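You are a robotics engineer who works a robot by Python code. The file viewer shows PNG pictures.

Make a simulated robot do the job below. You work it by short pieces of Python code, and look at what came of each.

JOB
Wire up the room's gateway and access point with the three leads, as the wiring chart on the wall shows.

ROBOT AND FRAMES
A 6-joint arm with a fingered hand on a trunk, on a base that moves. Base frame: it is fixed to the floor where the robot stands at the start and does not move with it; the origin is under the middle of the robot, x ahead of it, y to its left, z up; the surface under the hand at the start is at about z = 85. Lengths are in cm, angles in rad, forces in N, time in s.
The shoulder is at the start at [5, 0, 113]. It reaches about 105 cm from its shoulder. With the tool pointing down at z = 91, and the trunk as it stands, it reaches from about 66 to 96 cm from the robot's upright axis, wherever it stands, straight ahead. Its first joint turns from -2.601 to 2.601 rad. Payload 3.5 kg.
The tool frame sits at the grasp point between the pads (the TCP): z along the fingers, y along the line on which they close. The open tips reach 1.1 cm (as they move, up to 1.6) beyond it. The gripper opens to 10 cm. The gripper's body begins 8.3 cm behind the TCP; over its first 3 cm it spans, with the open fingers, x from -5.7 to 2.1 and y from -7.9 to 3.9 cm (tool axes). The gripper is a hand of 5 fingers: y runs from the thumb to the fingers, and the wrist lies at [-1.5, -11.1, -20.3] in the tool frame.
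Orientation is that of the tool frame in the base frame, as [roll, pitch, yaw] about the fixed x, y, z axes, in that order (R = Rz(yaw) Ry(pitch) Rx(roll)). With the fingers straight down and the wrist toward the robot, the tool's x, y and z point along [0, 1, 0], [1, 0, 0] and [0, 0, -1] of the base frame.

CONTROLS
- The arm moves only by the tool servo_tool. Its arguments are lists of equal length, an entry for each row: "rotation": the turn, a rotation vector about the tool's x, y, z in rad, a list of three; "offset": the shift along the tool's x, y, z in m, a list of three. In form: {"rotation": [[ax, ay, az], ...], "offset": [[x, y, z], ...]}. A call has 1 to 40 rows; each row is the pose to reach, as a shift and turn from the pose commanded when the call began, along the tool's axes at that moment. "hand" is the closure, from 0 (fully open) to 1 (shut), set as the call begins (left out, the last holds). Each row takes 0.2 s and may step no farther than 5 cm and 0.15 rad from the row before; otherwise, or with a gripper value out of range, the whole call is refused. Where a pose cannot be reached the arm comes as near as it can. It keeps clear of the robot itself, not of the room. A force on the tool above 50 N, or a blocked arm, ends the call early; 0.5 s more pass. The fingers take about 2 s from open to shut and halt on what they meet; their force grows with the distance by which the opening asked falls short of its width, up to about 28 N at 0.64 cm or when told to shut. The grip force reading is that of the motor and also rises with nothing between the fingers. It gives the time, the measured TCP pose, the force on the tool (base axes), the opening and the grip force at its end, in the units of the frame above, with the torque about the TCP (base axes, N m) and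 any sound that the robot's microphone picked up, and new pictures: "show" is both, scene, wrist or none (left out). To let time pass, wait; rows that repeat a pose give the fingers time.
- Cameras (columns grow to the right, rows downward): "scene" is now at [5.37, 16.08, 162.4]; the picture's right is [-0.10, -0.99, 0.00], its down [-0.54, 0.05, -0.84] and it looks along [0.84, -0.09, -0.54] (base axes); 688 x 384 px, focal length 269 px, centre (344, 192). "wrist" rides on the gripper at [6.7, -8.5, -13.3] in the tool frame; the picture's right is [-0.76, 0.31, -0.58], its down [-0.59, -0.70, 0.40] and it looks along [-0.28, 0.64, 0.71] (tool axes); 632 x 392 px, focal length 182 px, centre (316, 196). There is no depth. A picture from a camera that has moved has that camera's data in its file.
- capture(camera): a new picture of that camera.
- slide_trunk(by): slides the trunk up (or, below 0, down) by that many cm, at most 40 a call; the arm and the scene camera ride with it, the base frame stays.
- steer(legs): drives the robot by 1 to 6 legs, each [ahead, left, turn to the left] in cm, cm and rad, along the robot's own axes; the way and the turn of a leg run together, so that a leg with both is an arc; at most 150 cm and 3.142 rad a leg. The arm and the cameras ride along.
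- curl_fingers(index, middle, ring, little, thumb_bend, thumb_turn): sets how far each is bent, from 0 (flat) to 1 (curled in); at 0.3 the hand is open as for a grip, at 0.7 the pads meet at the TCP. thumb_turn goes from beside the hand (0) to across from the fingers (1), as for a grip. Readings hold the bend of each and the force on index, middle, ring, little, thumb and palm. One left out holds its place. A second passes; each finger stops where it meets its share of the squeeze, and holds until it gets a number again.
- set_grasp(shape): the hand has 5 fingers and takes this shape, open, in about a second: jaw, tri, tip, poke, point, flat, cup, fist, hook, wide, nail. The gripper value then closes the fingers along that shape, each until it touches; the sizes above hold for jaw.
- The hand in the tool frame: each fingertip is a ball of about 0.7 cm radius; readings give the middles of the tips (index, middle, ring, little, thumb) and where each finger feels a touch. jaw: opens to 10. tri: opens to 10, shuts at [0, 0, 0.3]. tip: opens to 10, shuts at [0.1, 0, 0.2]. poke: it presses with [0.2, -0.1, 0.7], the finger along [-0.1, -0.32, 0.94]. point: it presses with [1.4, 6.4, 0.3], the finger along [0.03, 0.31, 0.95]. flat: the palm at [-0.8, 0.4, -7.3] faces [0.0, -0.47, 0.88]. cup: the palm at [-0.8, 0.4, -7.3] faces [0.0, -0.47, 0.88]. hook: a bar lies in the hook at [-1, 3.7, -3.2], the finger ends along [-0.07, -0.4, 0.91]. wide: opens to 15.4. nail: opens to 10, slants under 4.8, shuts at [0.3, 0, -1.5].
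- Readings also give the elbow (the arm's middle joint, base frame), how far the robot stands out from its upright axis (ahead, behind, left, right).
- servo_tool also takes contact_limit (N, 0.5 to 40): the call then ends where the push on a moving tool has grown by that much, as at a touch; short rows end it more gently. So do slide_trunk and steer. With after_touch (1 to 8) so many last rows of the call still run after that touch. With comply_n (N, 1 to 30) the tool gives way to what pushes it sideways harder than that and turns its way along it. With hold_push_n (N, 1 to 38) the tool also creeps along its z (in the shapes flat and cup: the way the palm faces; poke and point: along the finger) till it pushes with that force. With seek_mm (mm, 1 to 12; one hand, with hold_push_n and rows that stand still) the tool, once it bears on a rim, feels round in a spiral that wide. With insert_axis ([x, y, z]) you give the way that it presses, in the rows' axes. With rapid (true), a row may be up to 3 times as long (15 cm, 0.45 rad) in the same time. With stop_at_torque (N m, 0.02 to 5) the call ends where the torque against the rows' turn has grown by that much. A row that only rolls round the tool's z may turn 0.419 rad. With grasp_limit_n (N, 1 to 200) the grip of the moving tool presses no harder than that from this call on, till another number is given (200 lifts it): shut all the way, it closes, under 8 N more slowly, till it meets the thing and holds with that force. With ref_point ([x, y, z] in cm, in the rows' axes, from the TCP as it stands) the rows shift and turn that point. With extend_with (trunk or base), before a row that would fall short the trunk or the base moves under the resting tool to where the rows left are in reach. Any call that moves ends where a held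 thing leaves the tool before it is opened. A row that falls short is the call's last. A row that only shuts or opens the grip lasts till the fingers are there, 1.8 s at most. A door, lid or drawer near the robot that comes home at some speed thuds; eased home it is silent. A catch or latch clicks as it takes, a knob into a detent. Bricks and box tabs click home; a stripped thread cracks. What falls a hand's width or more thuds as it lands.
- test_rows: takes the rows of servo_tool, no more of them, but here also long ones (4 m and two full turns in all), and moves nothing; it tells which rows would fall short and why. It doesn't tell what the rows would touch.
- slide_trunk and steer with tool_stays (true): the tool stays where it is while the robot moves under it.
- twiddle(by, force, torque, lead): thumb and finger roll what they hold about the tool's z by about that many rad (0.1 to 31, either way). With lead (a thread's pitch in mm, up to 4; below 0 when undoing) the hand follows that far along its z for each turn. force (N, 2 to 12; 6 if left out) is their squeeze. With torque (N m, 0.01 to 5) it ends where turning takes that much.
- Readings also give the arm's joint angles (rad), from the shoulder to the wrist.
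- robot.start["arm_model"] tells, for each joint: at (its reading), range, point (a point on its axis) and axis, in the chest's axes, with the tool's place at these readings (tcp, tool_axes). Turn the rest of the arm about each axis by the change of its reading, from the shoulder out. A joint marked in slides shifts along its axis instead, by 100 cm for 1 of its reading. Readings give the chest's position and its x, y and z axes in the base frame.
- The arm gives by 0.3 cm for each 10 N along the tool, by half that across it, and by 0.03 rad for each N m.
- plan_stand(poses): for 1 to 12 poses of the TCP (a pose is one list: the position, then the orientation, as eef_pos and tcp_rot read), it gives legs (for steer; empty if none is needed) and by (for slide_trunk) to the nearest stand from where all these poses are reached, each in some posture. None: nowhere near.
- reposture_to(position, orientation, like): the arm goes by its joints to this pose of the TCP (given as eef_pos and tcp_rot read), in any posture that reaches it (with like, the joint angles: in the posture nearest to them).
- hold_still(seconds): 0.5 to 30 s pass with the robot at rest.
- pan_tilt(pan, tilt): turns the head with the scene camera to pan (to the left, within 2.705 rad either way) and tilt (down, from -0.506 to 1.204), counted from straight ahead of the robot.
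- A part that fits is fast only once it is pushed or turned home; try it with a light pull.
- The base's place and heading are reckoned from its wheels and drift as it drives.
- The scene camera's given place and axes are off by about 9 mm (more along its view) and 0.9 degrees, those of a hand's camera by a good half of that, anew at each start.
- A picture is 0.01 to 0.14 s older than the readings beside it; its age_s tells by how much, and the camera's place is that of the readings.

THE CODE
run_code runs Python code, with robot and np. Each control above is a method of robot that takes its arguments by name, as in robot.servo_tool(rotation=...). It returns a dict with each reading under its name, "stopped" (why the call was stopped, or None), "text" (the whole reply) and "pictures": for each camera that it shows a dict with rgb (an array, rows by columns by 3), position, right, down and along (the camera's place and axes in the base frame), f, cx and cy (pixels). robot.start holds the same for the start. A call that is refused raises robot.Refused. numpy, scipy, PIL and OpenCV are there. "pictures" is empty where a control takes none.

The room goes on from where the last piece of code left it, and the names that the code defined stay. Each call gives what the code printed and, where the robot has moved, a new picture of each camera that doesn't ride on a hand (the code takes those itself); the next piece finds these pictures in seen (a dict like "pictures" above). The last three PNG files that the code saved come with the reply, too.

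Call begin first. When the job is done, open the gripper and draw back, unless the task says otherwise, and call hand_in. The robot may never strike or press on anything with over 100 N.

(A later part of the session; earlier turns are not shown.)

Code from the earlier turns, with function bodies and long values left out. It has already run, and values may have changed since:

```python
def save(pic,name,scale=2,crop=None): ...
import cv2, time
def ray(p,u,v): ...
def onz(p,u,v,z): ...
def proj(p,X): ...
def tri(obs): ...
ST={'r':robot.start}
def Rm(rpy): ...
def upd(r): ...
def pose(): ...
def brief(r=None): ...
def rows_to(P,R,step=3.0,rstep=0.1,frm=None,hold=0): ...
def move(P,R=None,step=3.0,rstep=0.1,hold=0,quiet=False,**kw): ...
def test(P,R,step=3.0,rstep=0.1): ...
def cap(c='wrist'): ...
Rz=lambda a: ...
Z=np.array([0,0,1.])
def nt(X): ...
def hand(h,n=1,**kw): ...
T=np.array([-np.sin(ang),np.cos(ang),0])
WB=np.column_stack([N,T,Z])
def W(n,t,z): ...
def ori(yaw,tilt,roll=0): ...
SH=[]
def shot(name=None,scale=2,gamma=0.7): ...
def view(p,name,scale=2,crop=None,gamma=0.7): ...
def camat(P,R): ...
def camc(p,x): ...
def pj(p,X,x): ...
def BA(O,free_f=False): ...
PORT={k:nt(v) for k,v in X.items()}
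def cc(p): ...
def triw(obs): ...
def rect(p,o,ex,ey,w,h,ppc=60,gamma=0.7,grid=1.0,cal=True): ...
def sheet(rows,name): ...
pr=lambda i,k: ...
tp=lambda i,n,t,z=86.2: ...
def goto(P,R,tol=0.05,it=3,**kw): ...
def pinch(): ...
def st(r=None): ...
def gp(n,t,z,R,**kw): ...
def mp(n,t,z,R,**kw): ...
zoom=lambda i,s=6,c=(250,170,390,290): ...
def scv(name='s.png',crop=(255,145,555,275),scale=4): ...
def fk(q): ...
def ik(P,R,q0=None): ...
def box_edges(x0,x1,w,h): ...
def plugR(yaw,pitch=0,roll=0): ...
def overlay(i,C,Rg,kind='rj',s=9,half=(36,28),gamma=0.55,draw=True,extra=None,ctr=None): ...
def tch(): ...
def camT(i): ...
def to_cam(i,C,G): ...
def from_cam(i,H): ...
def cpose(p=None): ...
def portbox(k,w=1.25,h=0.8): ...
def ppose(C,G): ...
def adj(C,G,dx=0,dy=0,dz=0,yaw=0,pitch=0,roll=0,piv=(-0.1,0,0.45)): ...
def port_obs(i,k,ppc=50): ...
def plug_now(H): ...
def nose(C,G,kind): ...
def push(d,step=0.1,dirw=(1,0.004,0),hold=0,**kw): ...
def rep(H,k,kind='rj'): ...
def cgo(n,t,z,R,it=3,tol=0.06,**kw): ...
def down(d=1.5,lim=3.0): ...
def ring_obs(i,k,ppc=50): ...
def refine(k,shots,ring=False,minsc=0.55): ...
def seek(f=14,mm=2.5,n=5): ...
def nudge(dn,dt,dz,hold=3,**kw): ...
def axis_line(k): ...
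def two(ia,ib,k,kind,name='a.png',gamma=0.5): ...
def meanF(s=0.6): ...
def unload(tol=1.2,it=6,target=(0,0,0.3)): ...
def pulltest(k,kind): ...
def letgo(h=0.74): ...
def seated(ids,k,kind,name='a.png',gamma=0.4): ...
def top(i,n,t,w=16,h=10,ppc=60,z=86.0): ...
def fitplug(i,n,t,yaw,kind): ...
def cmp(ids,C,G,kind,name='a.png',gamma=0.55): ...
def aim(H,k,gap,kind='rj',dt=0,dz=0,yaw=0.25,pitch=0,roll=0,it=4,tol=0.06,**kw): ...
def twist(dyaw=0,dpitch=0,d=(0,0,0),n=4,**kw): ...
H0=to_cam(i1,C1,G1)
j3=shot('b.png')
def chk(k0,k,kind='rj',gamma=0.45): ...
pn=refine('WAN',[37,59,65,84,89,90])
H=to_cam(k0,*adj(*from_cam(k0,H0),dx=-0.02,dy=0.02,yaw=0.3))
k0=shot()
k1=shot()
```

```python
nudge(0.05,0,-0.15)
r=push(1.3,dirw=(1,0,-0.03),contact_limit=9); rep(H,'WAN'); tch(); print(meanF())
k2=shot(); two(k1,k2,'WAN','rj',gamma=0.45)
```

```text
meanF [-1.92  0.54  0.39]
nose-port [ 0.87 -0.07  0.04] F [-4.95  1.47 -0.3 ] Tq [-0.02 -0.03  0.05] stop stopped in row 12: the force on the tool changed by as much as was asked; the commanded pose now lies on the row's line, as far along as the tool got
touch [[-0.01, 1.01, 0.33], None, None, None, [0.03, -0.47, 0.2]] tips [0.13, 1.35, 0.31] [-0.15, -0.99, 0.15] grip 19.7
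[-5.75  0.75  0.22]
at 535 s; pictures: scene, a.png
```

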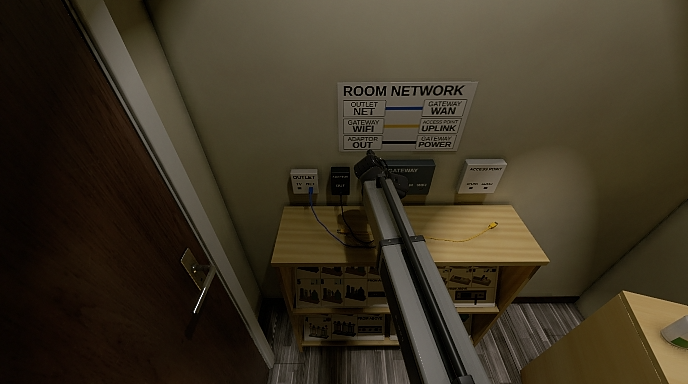

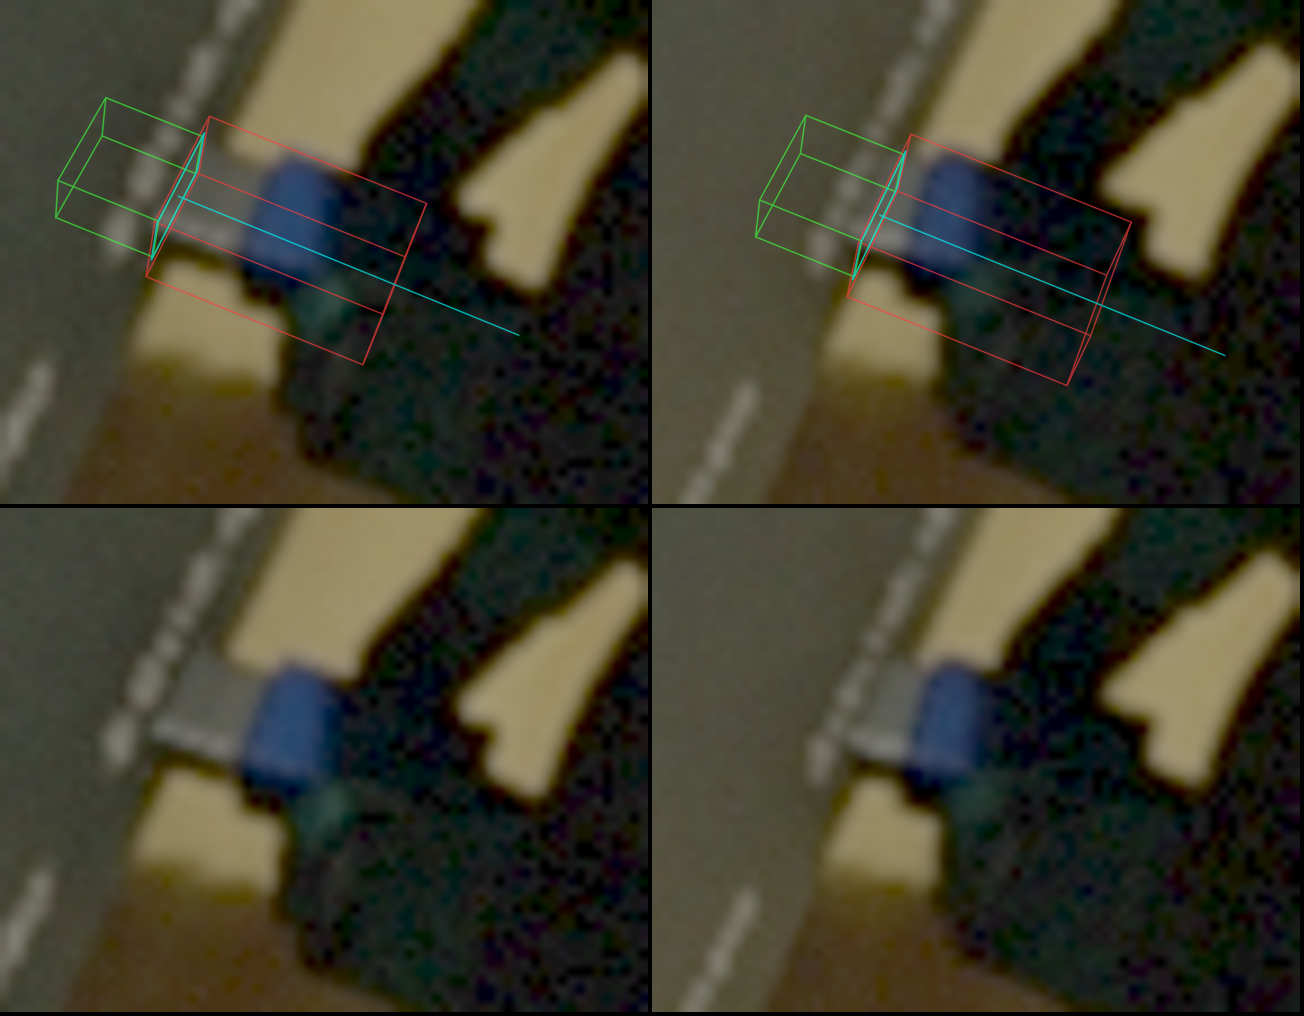

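```python
nudge(0,0.15,-0.08)
r=push(1.2,dirw=(1,0.02,-0.05),contact_limit=13); rep(H,'WAN'); tch(); print(meanF())
k3=shot(); two(k2,k3,'WAN','rj',gamma=0.45)
```

```text
meanF [-6.27  0.49  1.04]
nose-port [ 1.34  0.2  -0.04] F [-6.3   1.11  0.3 ] Tq [-0.01  0.02 -0.05] stop stopped in row 12: the force on the tool changed by as much as was asked; the commanded pose now lies on the row's line, as far along as the tool got
  >> heard: snap
touch [[0.21, 0.98, 0.29], None, None, None, [-0.09, -0.51, 0.15]] tips [0.2, 1.45, 0.29] [-0.06, -1.02, 0.26] grip 20.4
[-5.88  0.62  0.45]
at 541 s; pictures: scene, a.png
```

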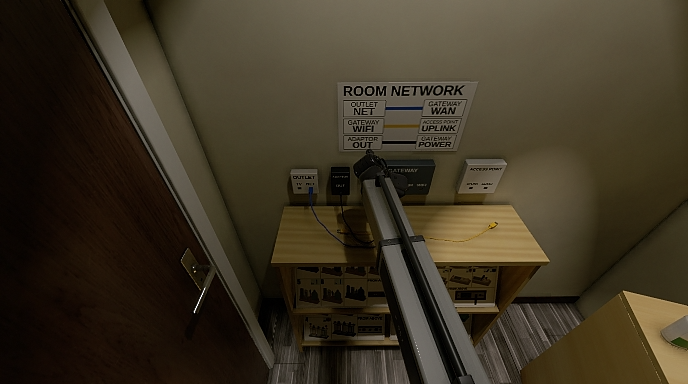

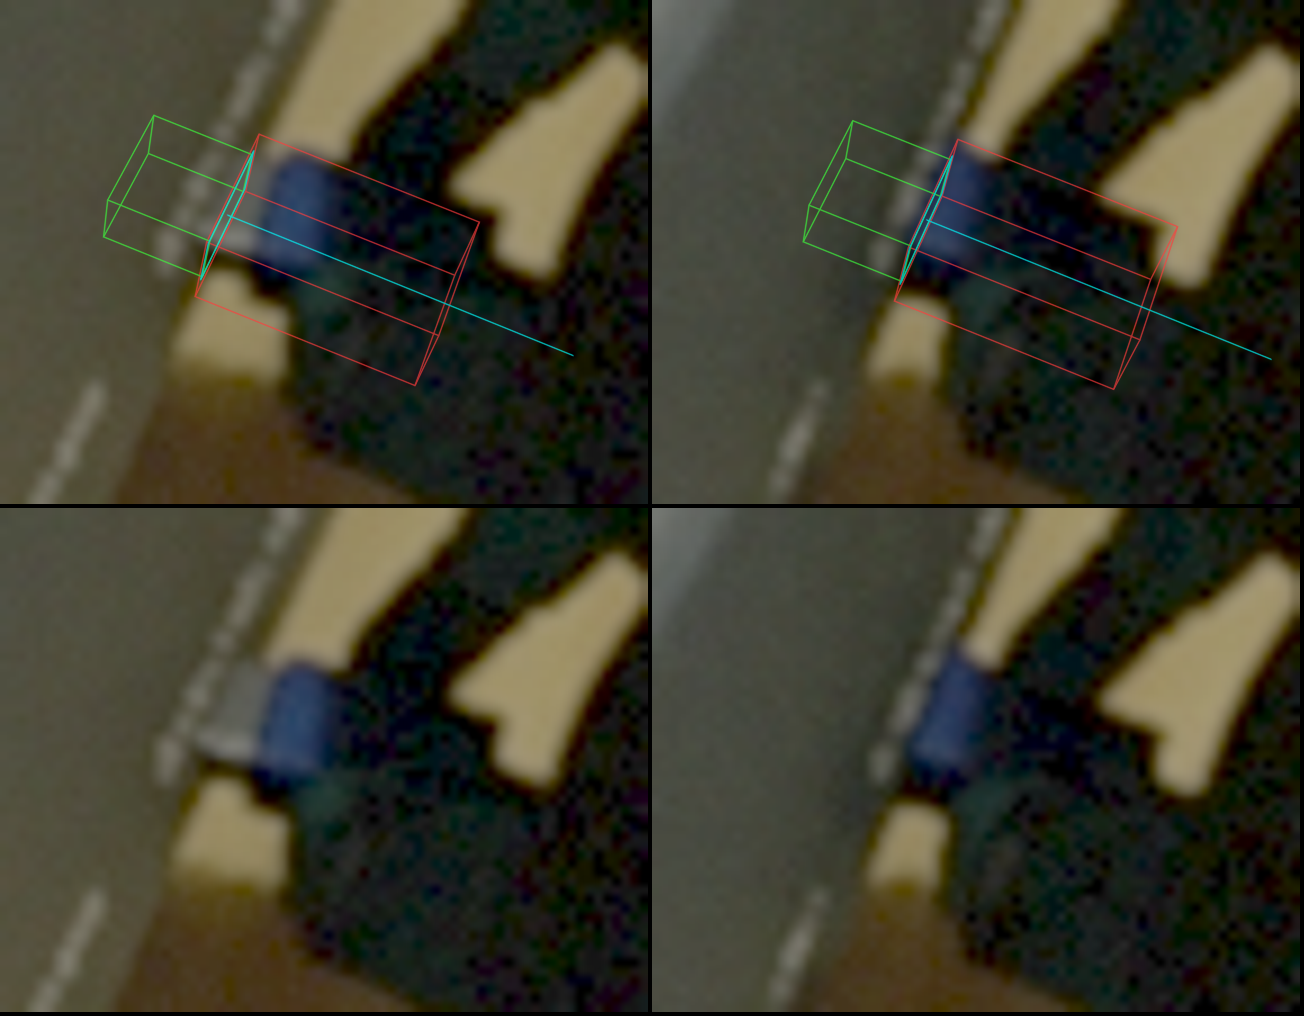

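```python
pulltest('WAN','rj')
hand(0.72,3); st(); ka=shot()
letgo(0.72); kb=shot()
seated((ka,kb),'WAN','rj')
mp(68,8,104,ori(40,22)); mp(66,-16,98,ori(90,10))
a=shot('b.png')
s3=scv()
```

```text
unloaded [ 0.8  -0.39  1.3 ]
nose-port [ 1.25  0.23 -0.14] F [ 0.82 -0.24  1.5 ] Tq [ 0.   -0.04  0.06] stop None
pull [ 3.74 -0.45  0.75]
nose-port [ 1.13  0.18 -0.14] F [ 3.64 -0.12 -0.1 ] Tq [-0.03 -0.02  0.  ] stop None
nose-port [ 1.54  0.08 -0.08] F [-8.44 -0.05  0.7 ] Tq [ 0.02  0.05 -0.12] stop None
unloaded [-2.59  0.21 -0.67]
t 559.2 tcp [77.36 23.9  96.51] pinch [77.51 23.96 96.24] yaw 0.7 tilt 25.0 roll -0.2 F [-0.09 -0.03  0.2 ] open 2.71 ff [0.0, 0.1, 0.0, 0.0, 0.1, 0.1] stop None []
t 560.4 tcp [77.36 23.9  96.51] pinch [77.51 23.96 96.24] yaw 0.7 tilt 25.0 roll -0.2 F [-0.28 -0.41  0.1 ] open 2.71 ff [0.1, 0.0, 0.0, 0.1, 0.0, 0.0] stop None []
t 561.9 tcp [76.52 23.93 99.07] pinch [76.66 23.99 98.8 ] yaw 0.7 tilt 25.0 roll -0.2 F [-1.94  0.71  0.3 ] open 2.71 ff [0.0, 0.1, 0.0, 0.0, 0.0, 0.0] stop None []
t 563.1 tcp [ 72.32  23.91 102.51] pinch [ 72.46  23.97 102.24] yaw 0.7 tilt 25.1 roll -0.2 F [-0.57  0.44  0.  ] open 2.71 ff [0.0, 0.1, 0.1, 0.1, 0.1, 0.0] stop None []
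t 565.6 tcp [ 67.87   7.89 104.26] pinch [ 67.94   8.02 103.98] yaw 40.2 tilt 22.3 roll 0.1 F [-0.16 -0.16 -0.4 ] open 2.71 ff [0.0, 0.1, 0.0, 0.0, 0.1, 0.0] stop None []
t 568.4 tcp [ 66.01 -16.04  98.23] pinch [ 65.95 -15.97  97.93] yaw 89.8 tilt 10.3 roll -0.3 F [ 0.38 -0.19  0.7 ] open 2.71 ff [0.0, 0.1, 0.0, 0.0, 0.0, 0.0] stop None []
at 569 s; pictures: scene, a.png, b.png, s.png
```

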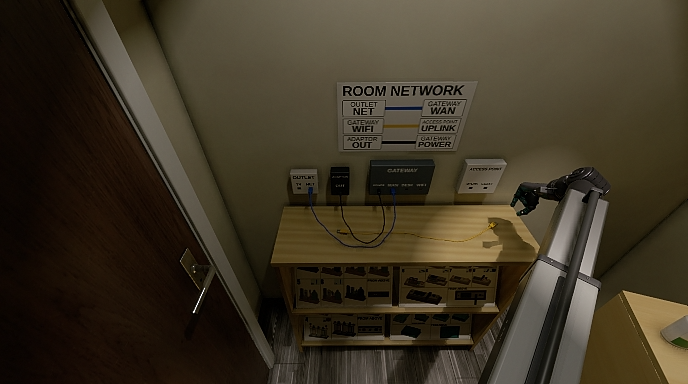

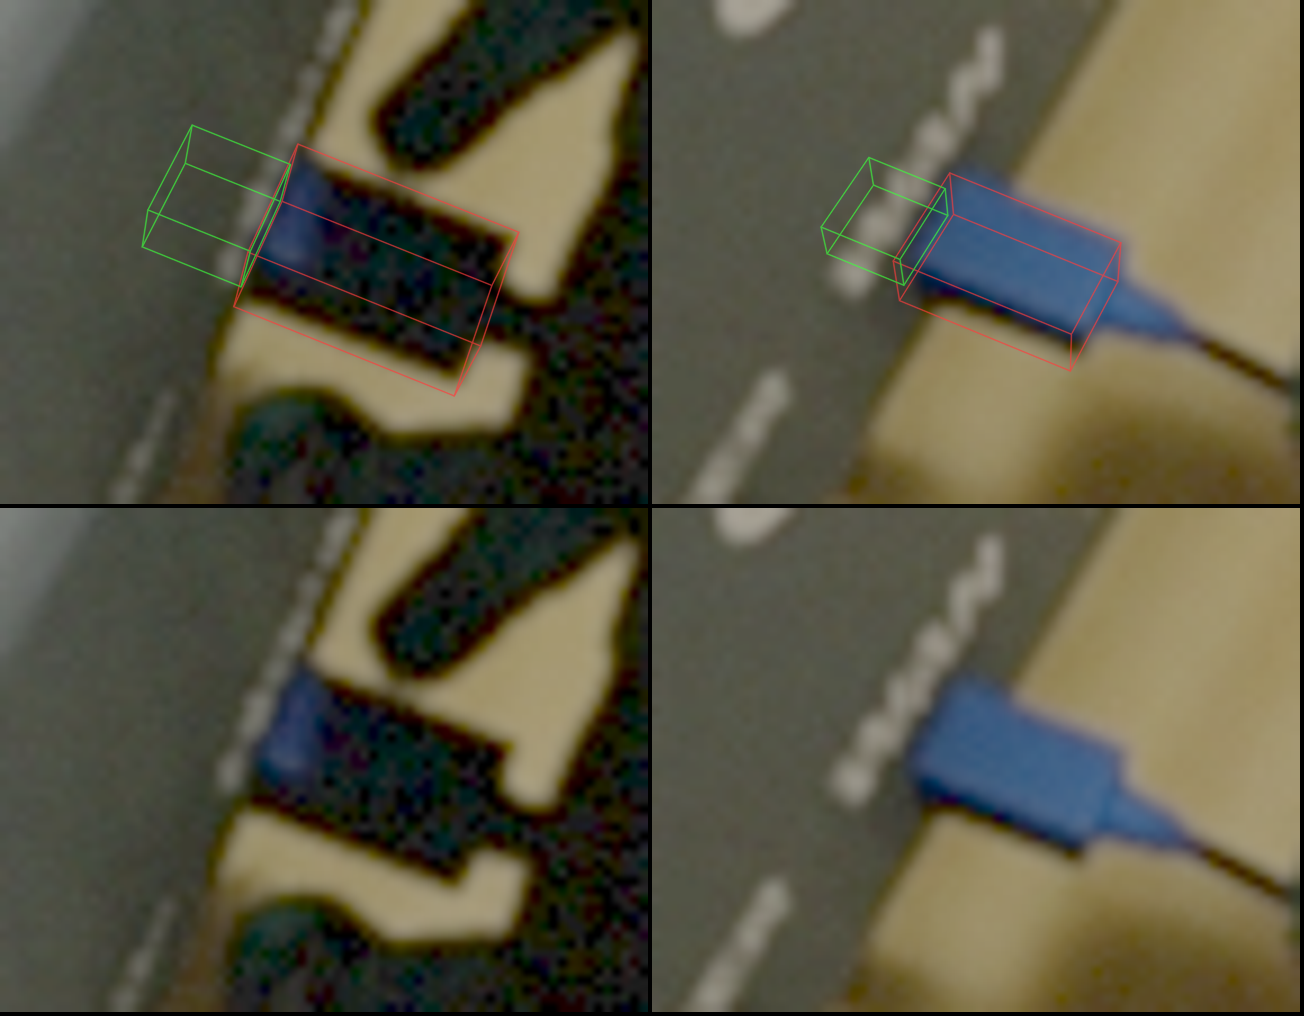

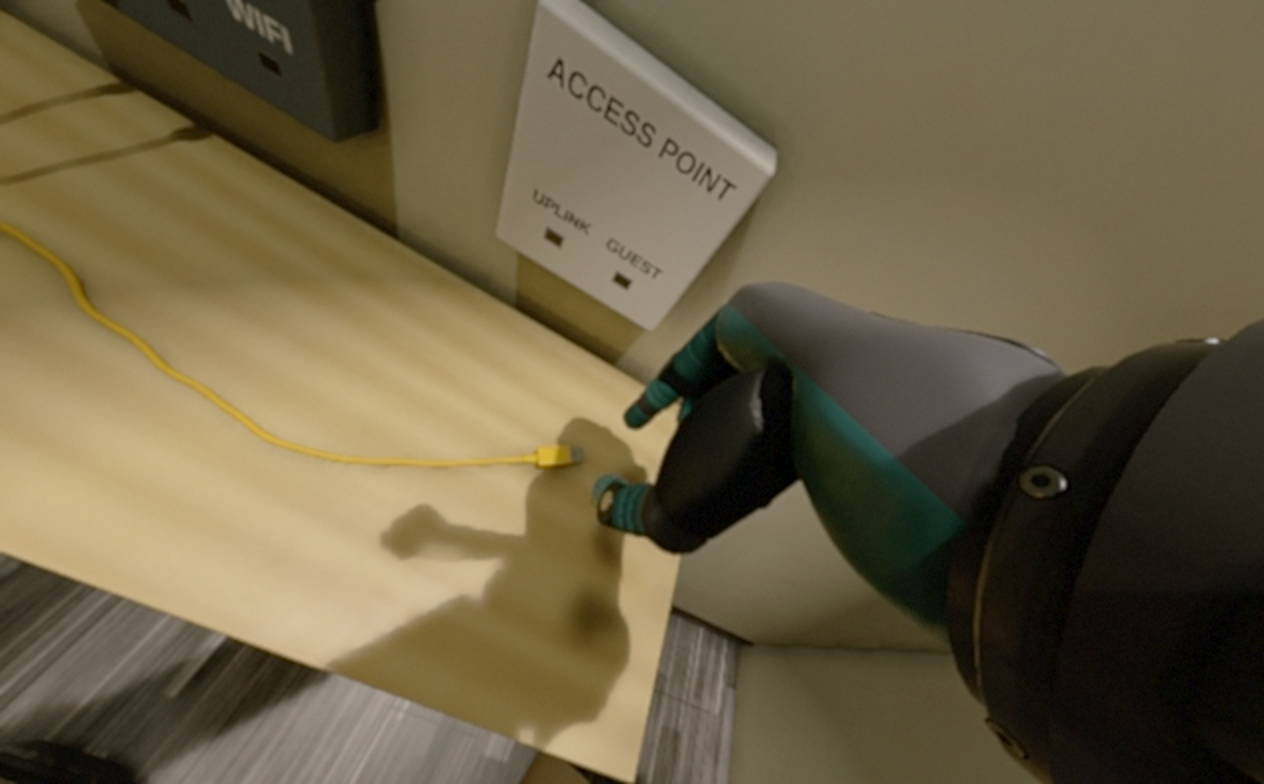

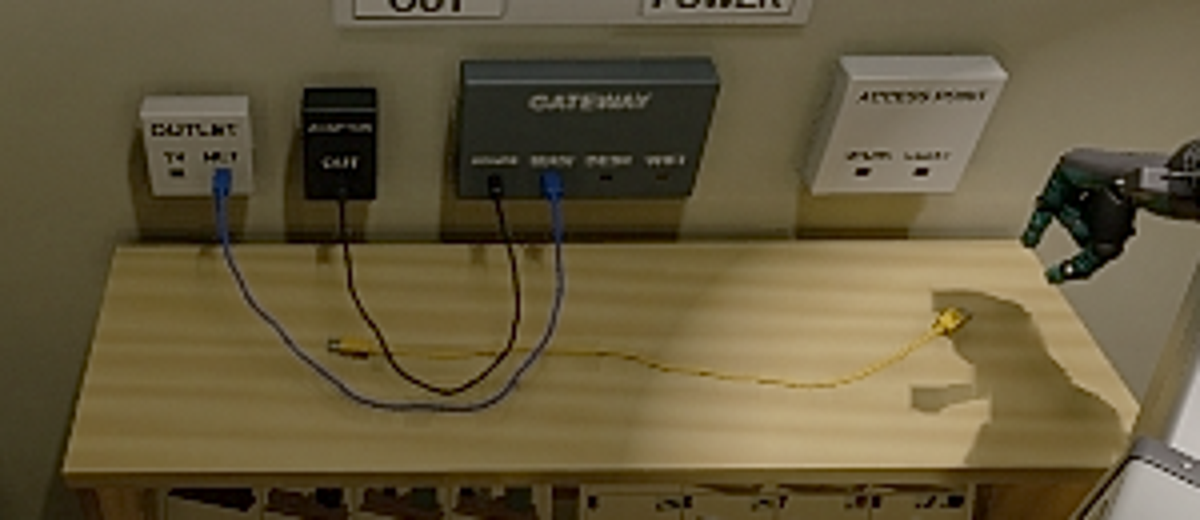

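```python
mp(64,10,106,ori(90,15)); b0=shot()
mp(62,26,104,ori(90,15)); b1=shot('a.png')
mp(66,42,104,ori(40,25)); b2=shot('b.png')
def colmask(p,col):
    a=p['rgb'].astype(float); r_,g_,b_=a[...,0],a[...,1],a[...,2]
    if col=='blue': return (b_>r_*1.15+4)&(b_>g_*1.05)
    if col=='yellow': return (b_<0.33*r_)&(r_>g_)&(r_>50)
def carve(ids,col,box,res=0.3):
    g=np.stack(np.meshgrid(*[np.arange(a,b,res) for a,b in box],indexing='ij'),-1).reshape(-1,3); Xw=g@WB.T; ok=np.ones(len(g),bool)
    for i in ids:
        q=cc(SH[i]); m=cv2.dilate(colmask(q,col).astype('uint8'),np.ones((2,2),'uint8')); D=Xw-q['position']; z=D@q['along']
        u=(316+182*(D@q['right'])/z).astype(int); v=(196+182*(D@q['down'])/z).astype(int)
        ins=(z>0)&(u>=0)&(u<632)&(v>=0)&(v<392); ok&=ins; ok[ins]&=m[v[ins],u[ins]]>0
    return g[ok]
for ids in ((b0,b1),(b1,b2),(b0,b1,b2)):
    pts=carve(ids,'blue',((52,74),(20,56),(85,97))); print(ids,len(pts))
    for t in range(22,56,3):
        s_=pts[abs(pts[:,1]-t)<0.5]
        if len(s_): print('  t',t,s_.mean(0),s_.std(0),len(s_))
```

```text
t 571.4 tcp [ 64.11   9.91 106.21] pinch [ 64.05  10.   105.91] yaw 89.8 tilt 14.7 roll 0.1 F [0.44 0.26 0.  ] open 2.71 ff [0.0, 0.0, 0.0, 0.0, 0.0, 0.0] stop None []
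t 574.0 tcp [ 61.79  25.83 104.23] pinch [ 61.73  25.92 103.93] yaw 90.4 tilt 15.1 roll 0.2 F [-0.16  0.16 -0.2 ] open 2.71 ff [0.0, 0.0, 0.0, 0.0, 0.1, 0.0] stop None []
t 576.9 tcp [ 65.98  41.93 104.33] pinch [ 66.05  42.07 104.06] yaw 39.7 tilt 25.0 roll -0.2 F [-0.07  0.19  0.  ] open 2.71 ff [0.1, 0.0, 0.1, 0.0, 0.0, 0.1] stop None []
(105, 106) 1007
  t 28 [61.15 27.95 87.2 ] [0.29 0.23 0.51] 12
  t 31 [59.49 30.86 86.56] [0.23 0.33 1.07] 29
  t 34 [59.59 33.83 85.78] [0.14 0.34 0.63] 10
  t 37 [59.72 36.9  85.77] [0.13 0.35 0.7 ] 18
  t 40 [59.93 39.86 85.58] [0.15 0.35 0.62] 20
  t 43 [61.11 42.97 85.9 ] [0.26 0.33 0.69] 46
  t 46 [62.84 45.98 87.3 ] [0.27 0.33 1.09] 58
  t 49 [64.96 48.93 89.14] [0.4  0.33 1.  ] 47
  t 52 [67.7  51.97 91.69] [0.99 0.34 1.41] 71
  t 55 [72.76 54.75 94.4 ] [0.94 0.26 0.7 ] 43
(106, 107) 632
  t 31 [59.8  30.5  85.75] [0.   0.   0.15] 2
  t 40 [59.86 40.08 86.27] [0.12 0.3  1.09] 30
  t 43 [60.85 42.73 86.23] [0.15 0.23 0.86] 20
  t 46 [62.99 46.21 87.69] [0.14 0.14 1.1 ] 22
  t 49 [65.08 48.98 89.45] [0.29 0.35 1.21] 79
  t 52 [67.57 51.97 91.59] [0.55 0.33 0.83] 52
  t 55 [73.34 54.59 94.78] [0.52 0.14 0.47] 30
(105, 106, 107) 281
  t 31 [59.8  30.5  85.75] [0.   0.   0.15] 2
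  t 40 [59.95 40.   85.33] [0.15 0.35 0.29] 12
  t 43 [60.88 42.65 85.48] [0.15 0.15 0.41] 10
  t 46 [63.07 46.33 87.67] [0.09 0.12 0.54] 9
  t 49 [65.13 49.   89.5 ] [0.29 0.35 0.48] 27
  t 52 [67.54 51.94 91.62] [0.57 0.33 0.66] 29
  t 55 [73.36 54.58 95.06] [0.48 0.13 0.27] 15
at 577 s; pictures: scene, a.png, b.png
```

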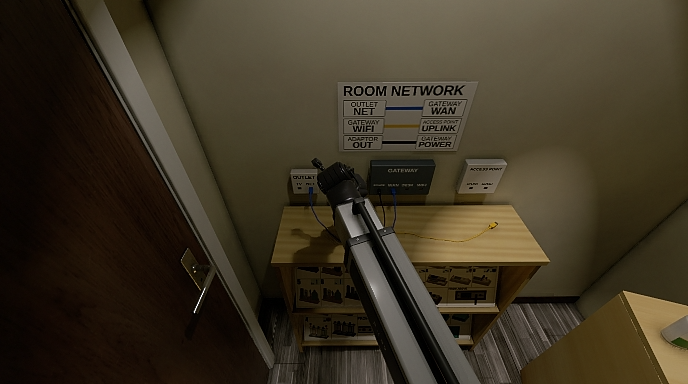

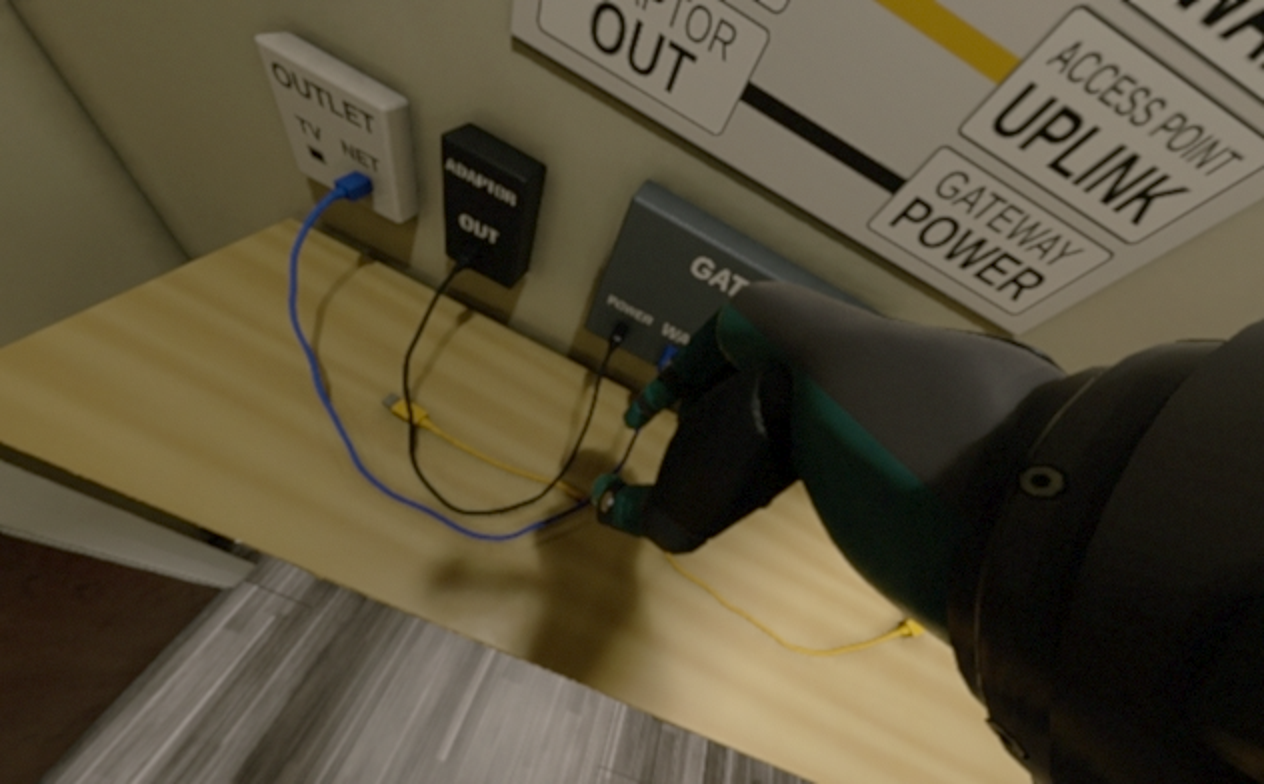

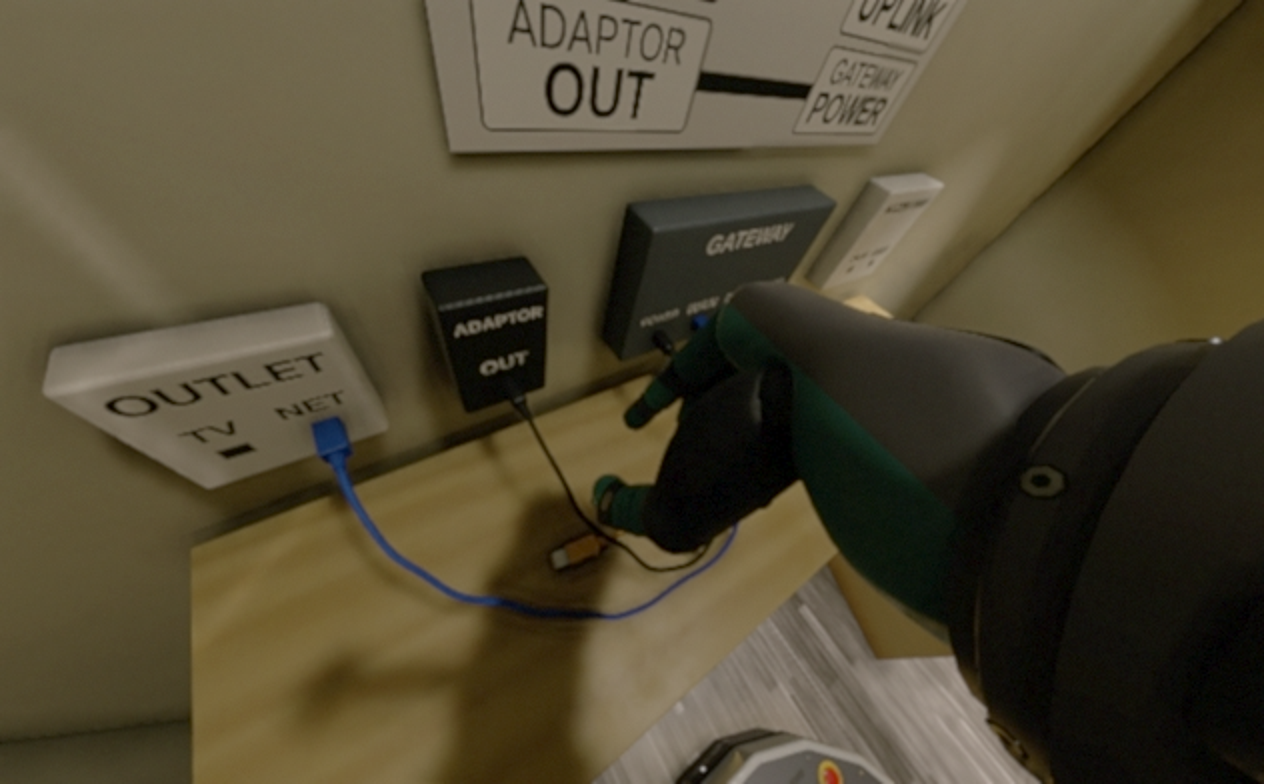

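```python
mp(64,20,106,ori(80,15)); mp(66,-10,98,ori(115,5))
hand(0.68,2)
Rr=ori(125,3,0); print(ik(W(69.6,-14,86.2),Rr))
cgo(68,-15.5,90,Rr,step=2,it=1); a=shot()
sheet([[top(a,69.6,-14,10,8,80,86.2),overlay(a,*fitplug(a,69.6,-14,-55,'rj'))]],'a.png')
```

```text
t 579.5 tcp [ 64.02  19.77 106.16] pinch [ 63.98  19.87 105.86] yaw 80.0 tilt 15.1 roll 0.1 F [ 0.25 -0.12 -0.1 ] open 2.71 ff [0.0, 0.1, 0.0, 0.1, 0.1, 0.0] stop None []
t 582.7 tcp [66.19 -9.92 98.53] pinch [66.11 -9.91 98.22] yaw 115.1 tilt 5.3 roll -0.2 F [-0.16  0.47  0.3 ] open 2.71 ff [0.1, 0.0, 0.0, 0.0, 0.0, 0.1] stop None []
(array([ 0.65,  1.48,  0.  ,  0.29,  0.64, -1.36, -1.35]), True)
cam pinch [ 68.03 -15.61  90.08]
t 585.3 tcp [ 68.19 -15.67  90.33] pinch [ 68.11 -15.69  90.03] yaw 124.8 tilt 2.9 roll -0.0 F [ 0.48 -0.47 -0.2 ] open 2.85 ff [0.0, 0.0, 0.1, 0.1, 0.1, 0.0] stop None []
at 586 s; pictures: scene, a.png
```

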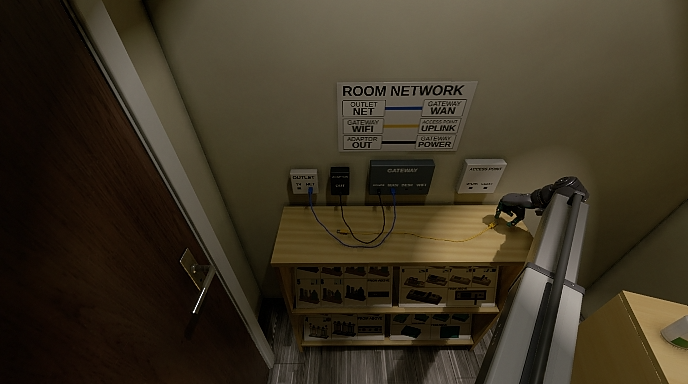

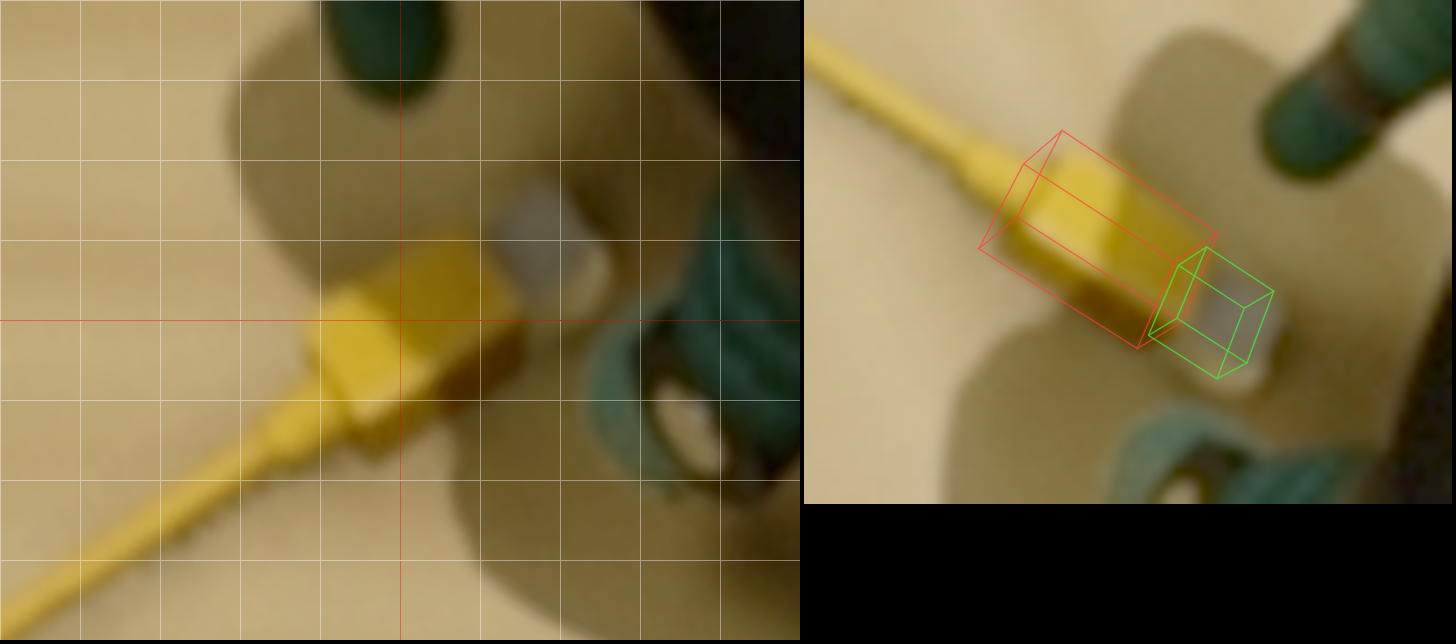

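```python
cgo(69.55,-14.15,86.8,Rr,step=1,it=2); down(1.5,3)
hand(1.0,1,grasp_limit_n=14); hand(1.0,5); st(); tch()
i1=shot()
Rq=ori(133,3,0)
mp(69.5,-14.5,88.5,Rr,step=0.8); mp(64.5,-18,90,Rr,step=1); mp(65,-16.5,87,Rq,step=1,rstep=0.05)
down(2,2.5); hand(0.68,3); i2=shot()
P,R=pose(); move(P+[0,0,7],R,step=1.5,quiet=True); st()
mp(63,-20,96,ori(95,10)); i3=shot()
sheet([[zoom(i1,5),zoom(i2,5)],[top(i3,64,-14,20,12,z=86.2)]],'a.png')
s3=scv()
```

```text
cam pinch [ 69.43 -14.27  86.87]
t 587.9 tcp [ 69.67 -14.21  87.09] pinch [ 69.58 -14.22  86.79] yaw 124.9 tilt 3.4 roll 0.0 F [-0.06 -0.13  0.4 ] open 2.85 ff [0.1, 0.1, 0.0, 0.0, 0.1, 0.0] stop None []
cam pinch [ 69.68 -14.18  85.87]
t 590.9 tcp [ 69.57 -14.41  86.34] pinch [ 69.48 -14.43  86.04] yaw 124.7 tilt 3.5 roll -0.0 F [ 0.67 -0.72  1.2 ] open 2.88 ff [0.0, 0.0, 0.1, 0.0, 0.5, 0.0] stop stopped in row 12: the force on the tool changed by as much as was asked; the commanded pose now lies on the row's line, as far along as the tool got []
touch [None, None, None, None, [0.22, -2.59, 1.23]] tips [0.03, 2.27, 0.32] [0.01, -2.43, 0.29] grip 0.0
t 593.8 tcp [ 69.52 -14.32  86.17] pinch [ 69.54 -14.27  85.9 ] yaw 124.7 tilt 3.5 roll -0.0 F [-0.66 -0.23  1.4 ] open 0.87 ff [12.5, 0.0, 0.1, 0.0, 13.8, 0.0] stop None []
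touch [[0.17, 0.79, 0.3], None, None, None, [0.01, -0.76, 0.28]] tips [0.05, 1.24, 0.28] [-0.01, -1.16, 0.26] grip 13.6
t 595.5 tcp [ 69.64 -14.53  88.75] pinch [ 69.65 -14.48  88.48] yaw 125.3 tilt 3.0 roll -0.3 F [0.95 0.01 0.6 ] open 0.87 ff [12.6, 0.0, 0.0, 0.1, 12.5, 0.0] stop None []
t 597.2 tcp [ 64.51 -18.12  90.46] pinch [ 64.53 -18.07  90.19] yaw 124.7 tilt 2.6 roll 0.3 F [ 0.44 -0.06 -0.3 ] open 0.87 ff [12.7, 0.1, 0.0, 0.1, 12.6, 0.0] stop None []
t 598.5 tcp [ 65.   -16.37  87.19] pinch [ 65.01 -16.31  86.92] yaw 133.1 tilt 3.4 roll -0.1 F [-0.79 -0.17 -0.7 ] open 1.18 ff [12.7, 0.0, 0.0, 0.0, 12.6, 0.0] stop None []
cam pinch [ 65.06 -16.31  85.82]
t 601.5 tcp [ 64.96 -16.31  86.26] pinch [ 64.9  -16.2   85.97] yaw 133.0 tilt 3.5 roll -0.1 F [-0.88 -0.83  0.5 ] open 1.74 ff [12.4, 0.0, 0.0, 0.1, 13.0, 0.0] stop stopped in row 12: the force on the tool changed by as much as was asked; the commanded pose now lies on the row's line, as far along as the tool got []
touch [[0.08, 0.81, 0.33], None, None, None, [0.1, -0.69, 0.27]] tips [0.05, 1.24, 0.28] [0.16, -1.19, 0.32] grip 14.2
t 605.2 tcp [ 65.1  -16.46  92.54] pinch [ 65.08 -16.55  92.19] yaw 133.0 tilt 3.4 roll -0.1 F [ 0.04 -0.73  0.6 ] open 3.05 ff [0.0, 0.0, 0.0, 0.1, 0.1, 0.1] stop None []
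t 607.0 tcp [ 62.89 -20.03  96.36] pinch [ 62.82 -20.05  96.  ] yaw 95.1 tilt 10.0 roll 0.0 F [0.85 0.61 0.8 ] open 3.05 ff [0.0, 0.0, 0.0, 0.0, 0.0, 0.1] stop None []
at 608 s; pictures: scene, a.png, s.png
```

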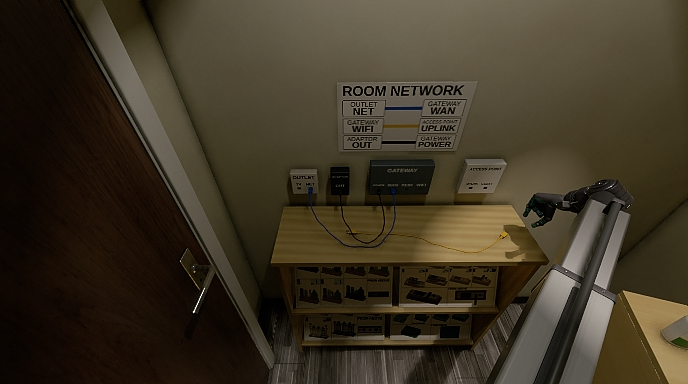

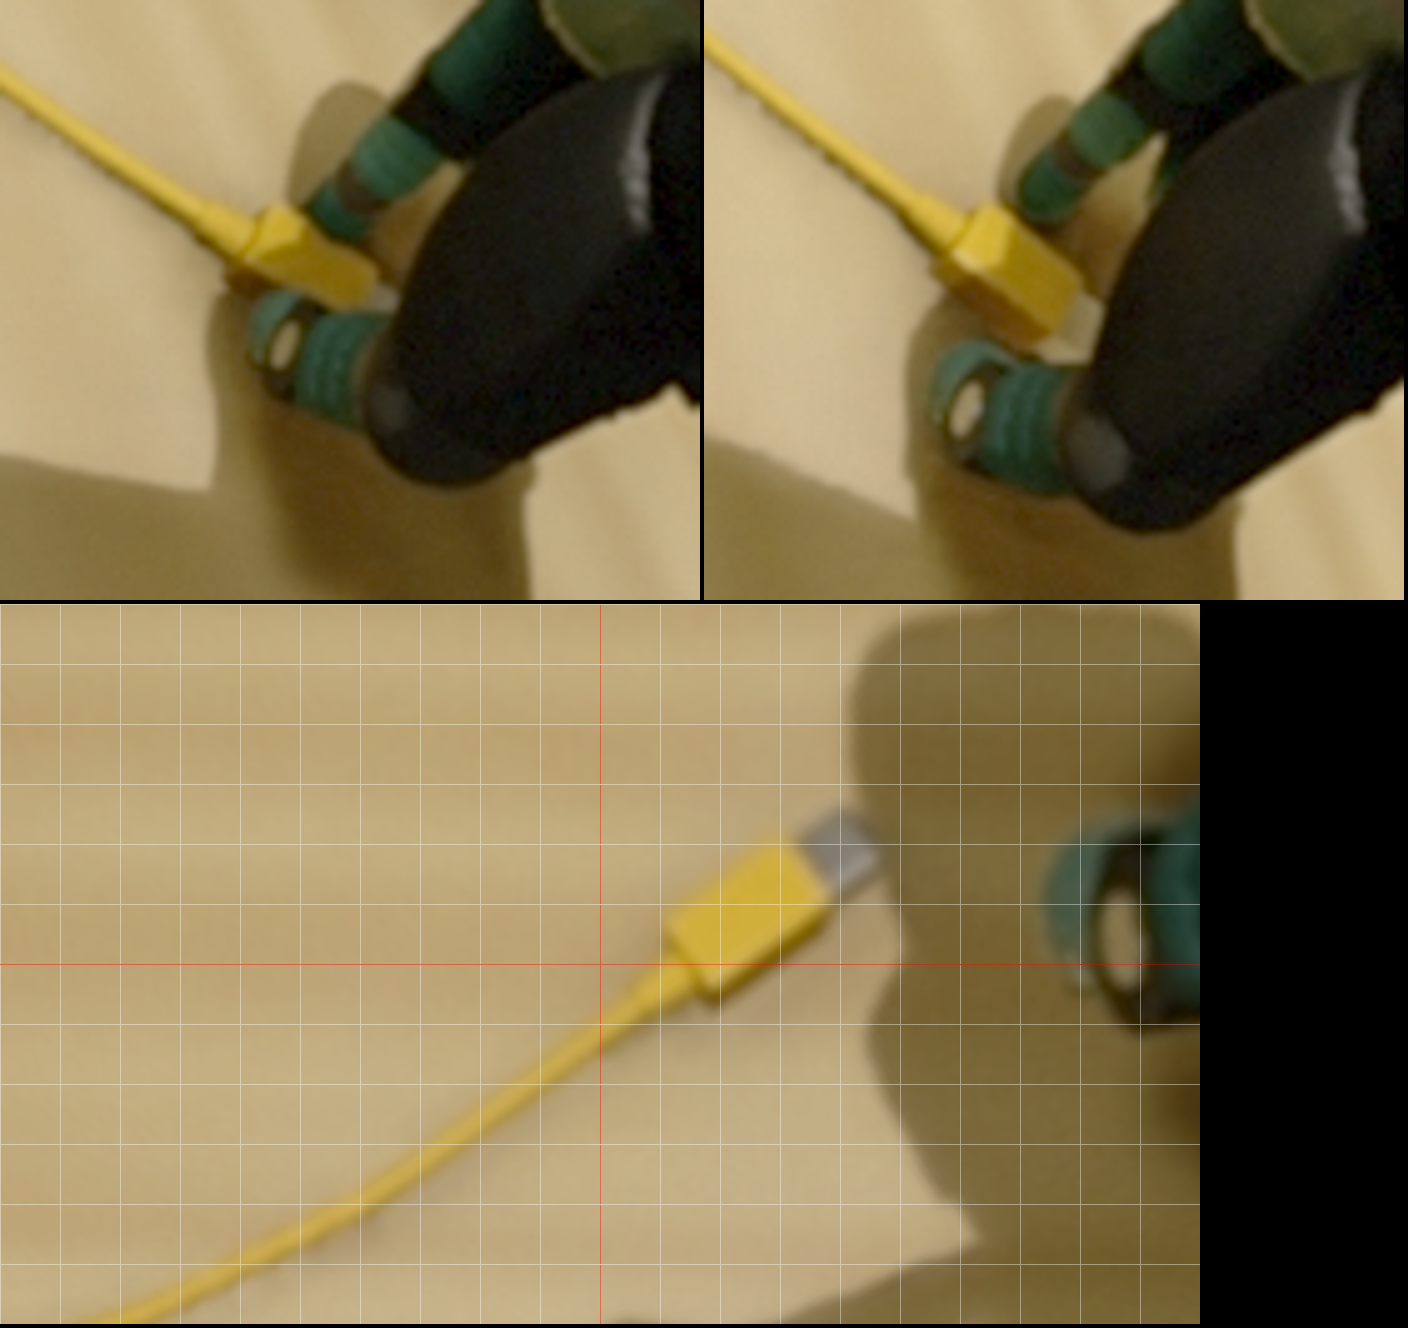

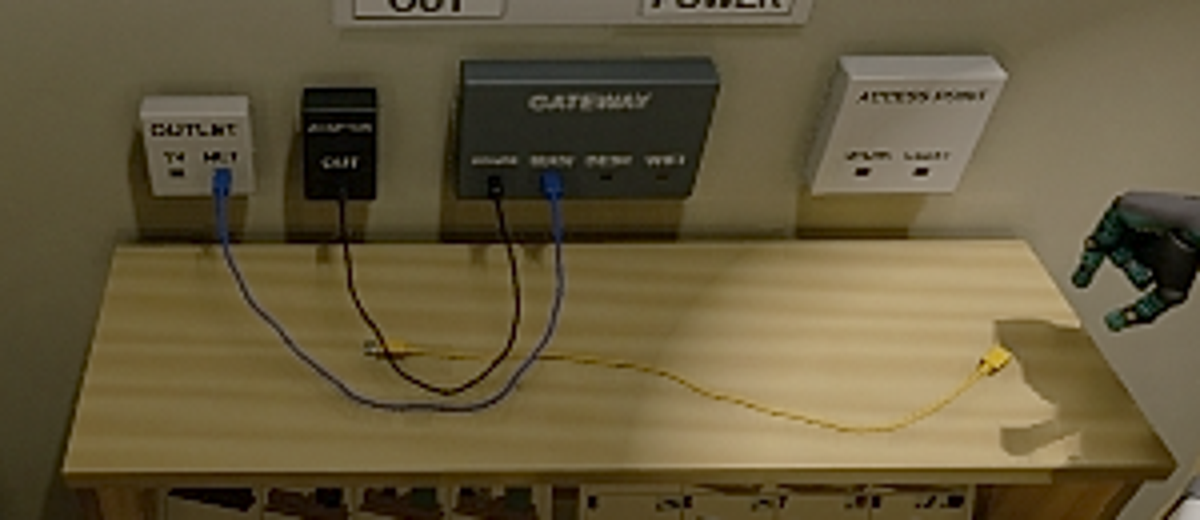

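```python
Rp=ori(-52,25,0)
print(ik(W(64.8,-16.45,86.3),Rp,[0.3,1.5,0,.2,-.8,-1.5,2.4]))
U=[]
mp(69,-13,93,ori(80,20,15)); U.append(shot())
mp(69,-16,93,ori(45,28)); U.append(shot())
mp(70,-13,94,ori(10,35)); U.append(shot())
mp(65,-14,94,ori(-25,25)); U.append(shot())
mp(63.8,-15.2,90,Rp,step=1.0,contact_limit=4); print(ST['r']['joint angles'])
a=shot()
cmp((i3,a),*fitplug(a,64.8,-16.45,-52,'rj'),'rj')
pn=refine('UPLINK',U+[104,i3])
sheet([[rect(SH[i],W(*PORT['UPLINK']),-T,Z,3,2.4,70,0.6,0.5) for i in U+[104,i3]]],'c.png')
```

```text
(array([ 0.37,  1.44,  0.  ,  0.23, -0.76, -1.5 ,  2.34]), True)
t 608.9 tcp [ 69.2  -13.02  93.2 ] pinch [ 69.05 -12.93  92.88] yaw 80.0 tilt 20.2 roll -15.1 F [ 0.04 -0.41 -0.6 ] open 3.05 ff [0.0, 0.1, 0.0, 0.1, 0.0, 0.0] stop None []
t 611.3 tcp [ 68.84 -16.2   93.23] pinch [ 68.86 -16.07  92.89] yaw 44.8 tilt 28.1 roll -0.3 F [1.13 0.39 0.1 ] open 3.05 ff [0.0, 0.0, 0.1, 0.0, 0.0, 0.0] stop None []
t 613.5 tcp [ 69.89 -13.02  94.26] pinch [ 70.02 -12.92  93.93] yaw 10.0 tilt 34.9 roll 0.3 F [-0.48  0.15 -0.1 ] open 3.05 ff [0.1, 0.0, 0.1, 0.0, 0.1, 0.0] stop None []
t 615.9 tcp [ 64.83 -13.9   94.08] pinch [ 64.94 -13.86  93.73] yaw -25.1 tilt 24.9 roll -0.2 F [ 0.07 -0.51 -0.1 ] open 3.05 ff [0.0, 0.0, 0.0, 0.1, 0.0, 0.1] stop None []
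t 618.5 tcp [ 63.76 -15.17  90.34] pinch [ 63.87 -15.19  89.99] yaw -52.0 tilt 25.1 roll 0.0 F [-0.29  0.53 -0.3 ] open 3.05 ff [0.1, 0.0, 0.0, 0.0, 0.1, 0.0] stop None []
[0.356, 1.499, 0.0, 0.216, -0.763, -1.543, 2.309]
[(-0.05, 0.02), (0.02, -0.0), (-0.07, 0.15), (0.08, -0.11), (0.12, -0.1)]
UPLINK [79.41 -6.26 95.99] -> [79.77 -6.2  95.71] [[1.0, 0.1], [0.3, 0.2], [0.4, 0.9], [-0.1, -0.7], [-0.1, -0.2]]
at 619 s; pictures: scene, a.png, c.png
```

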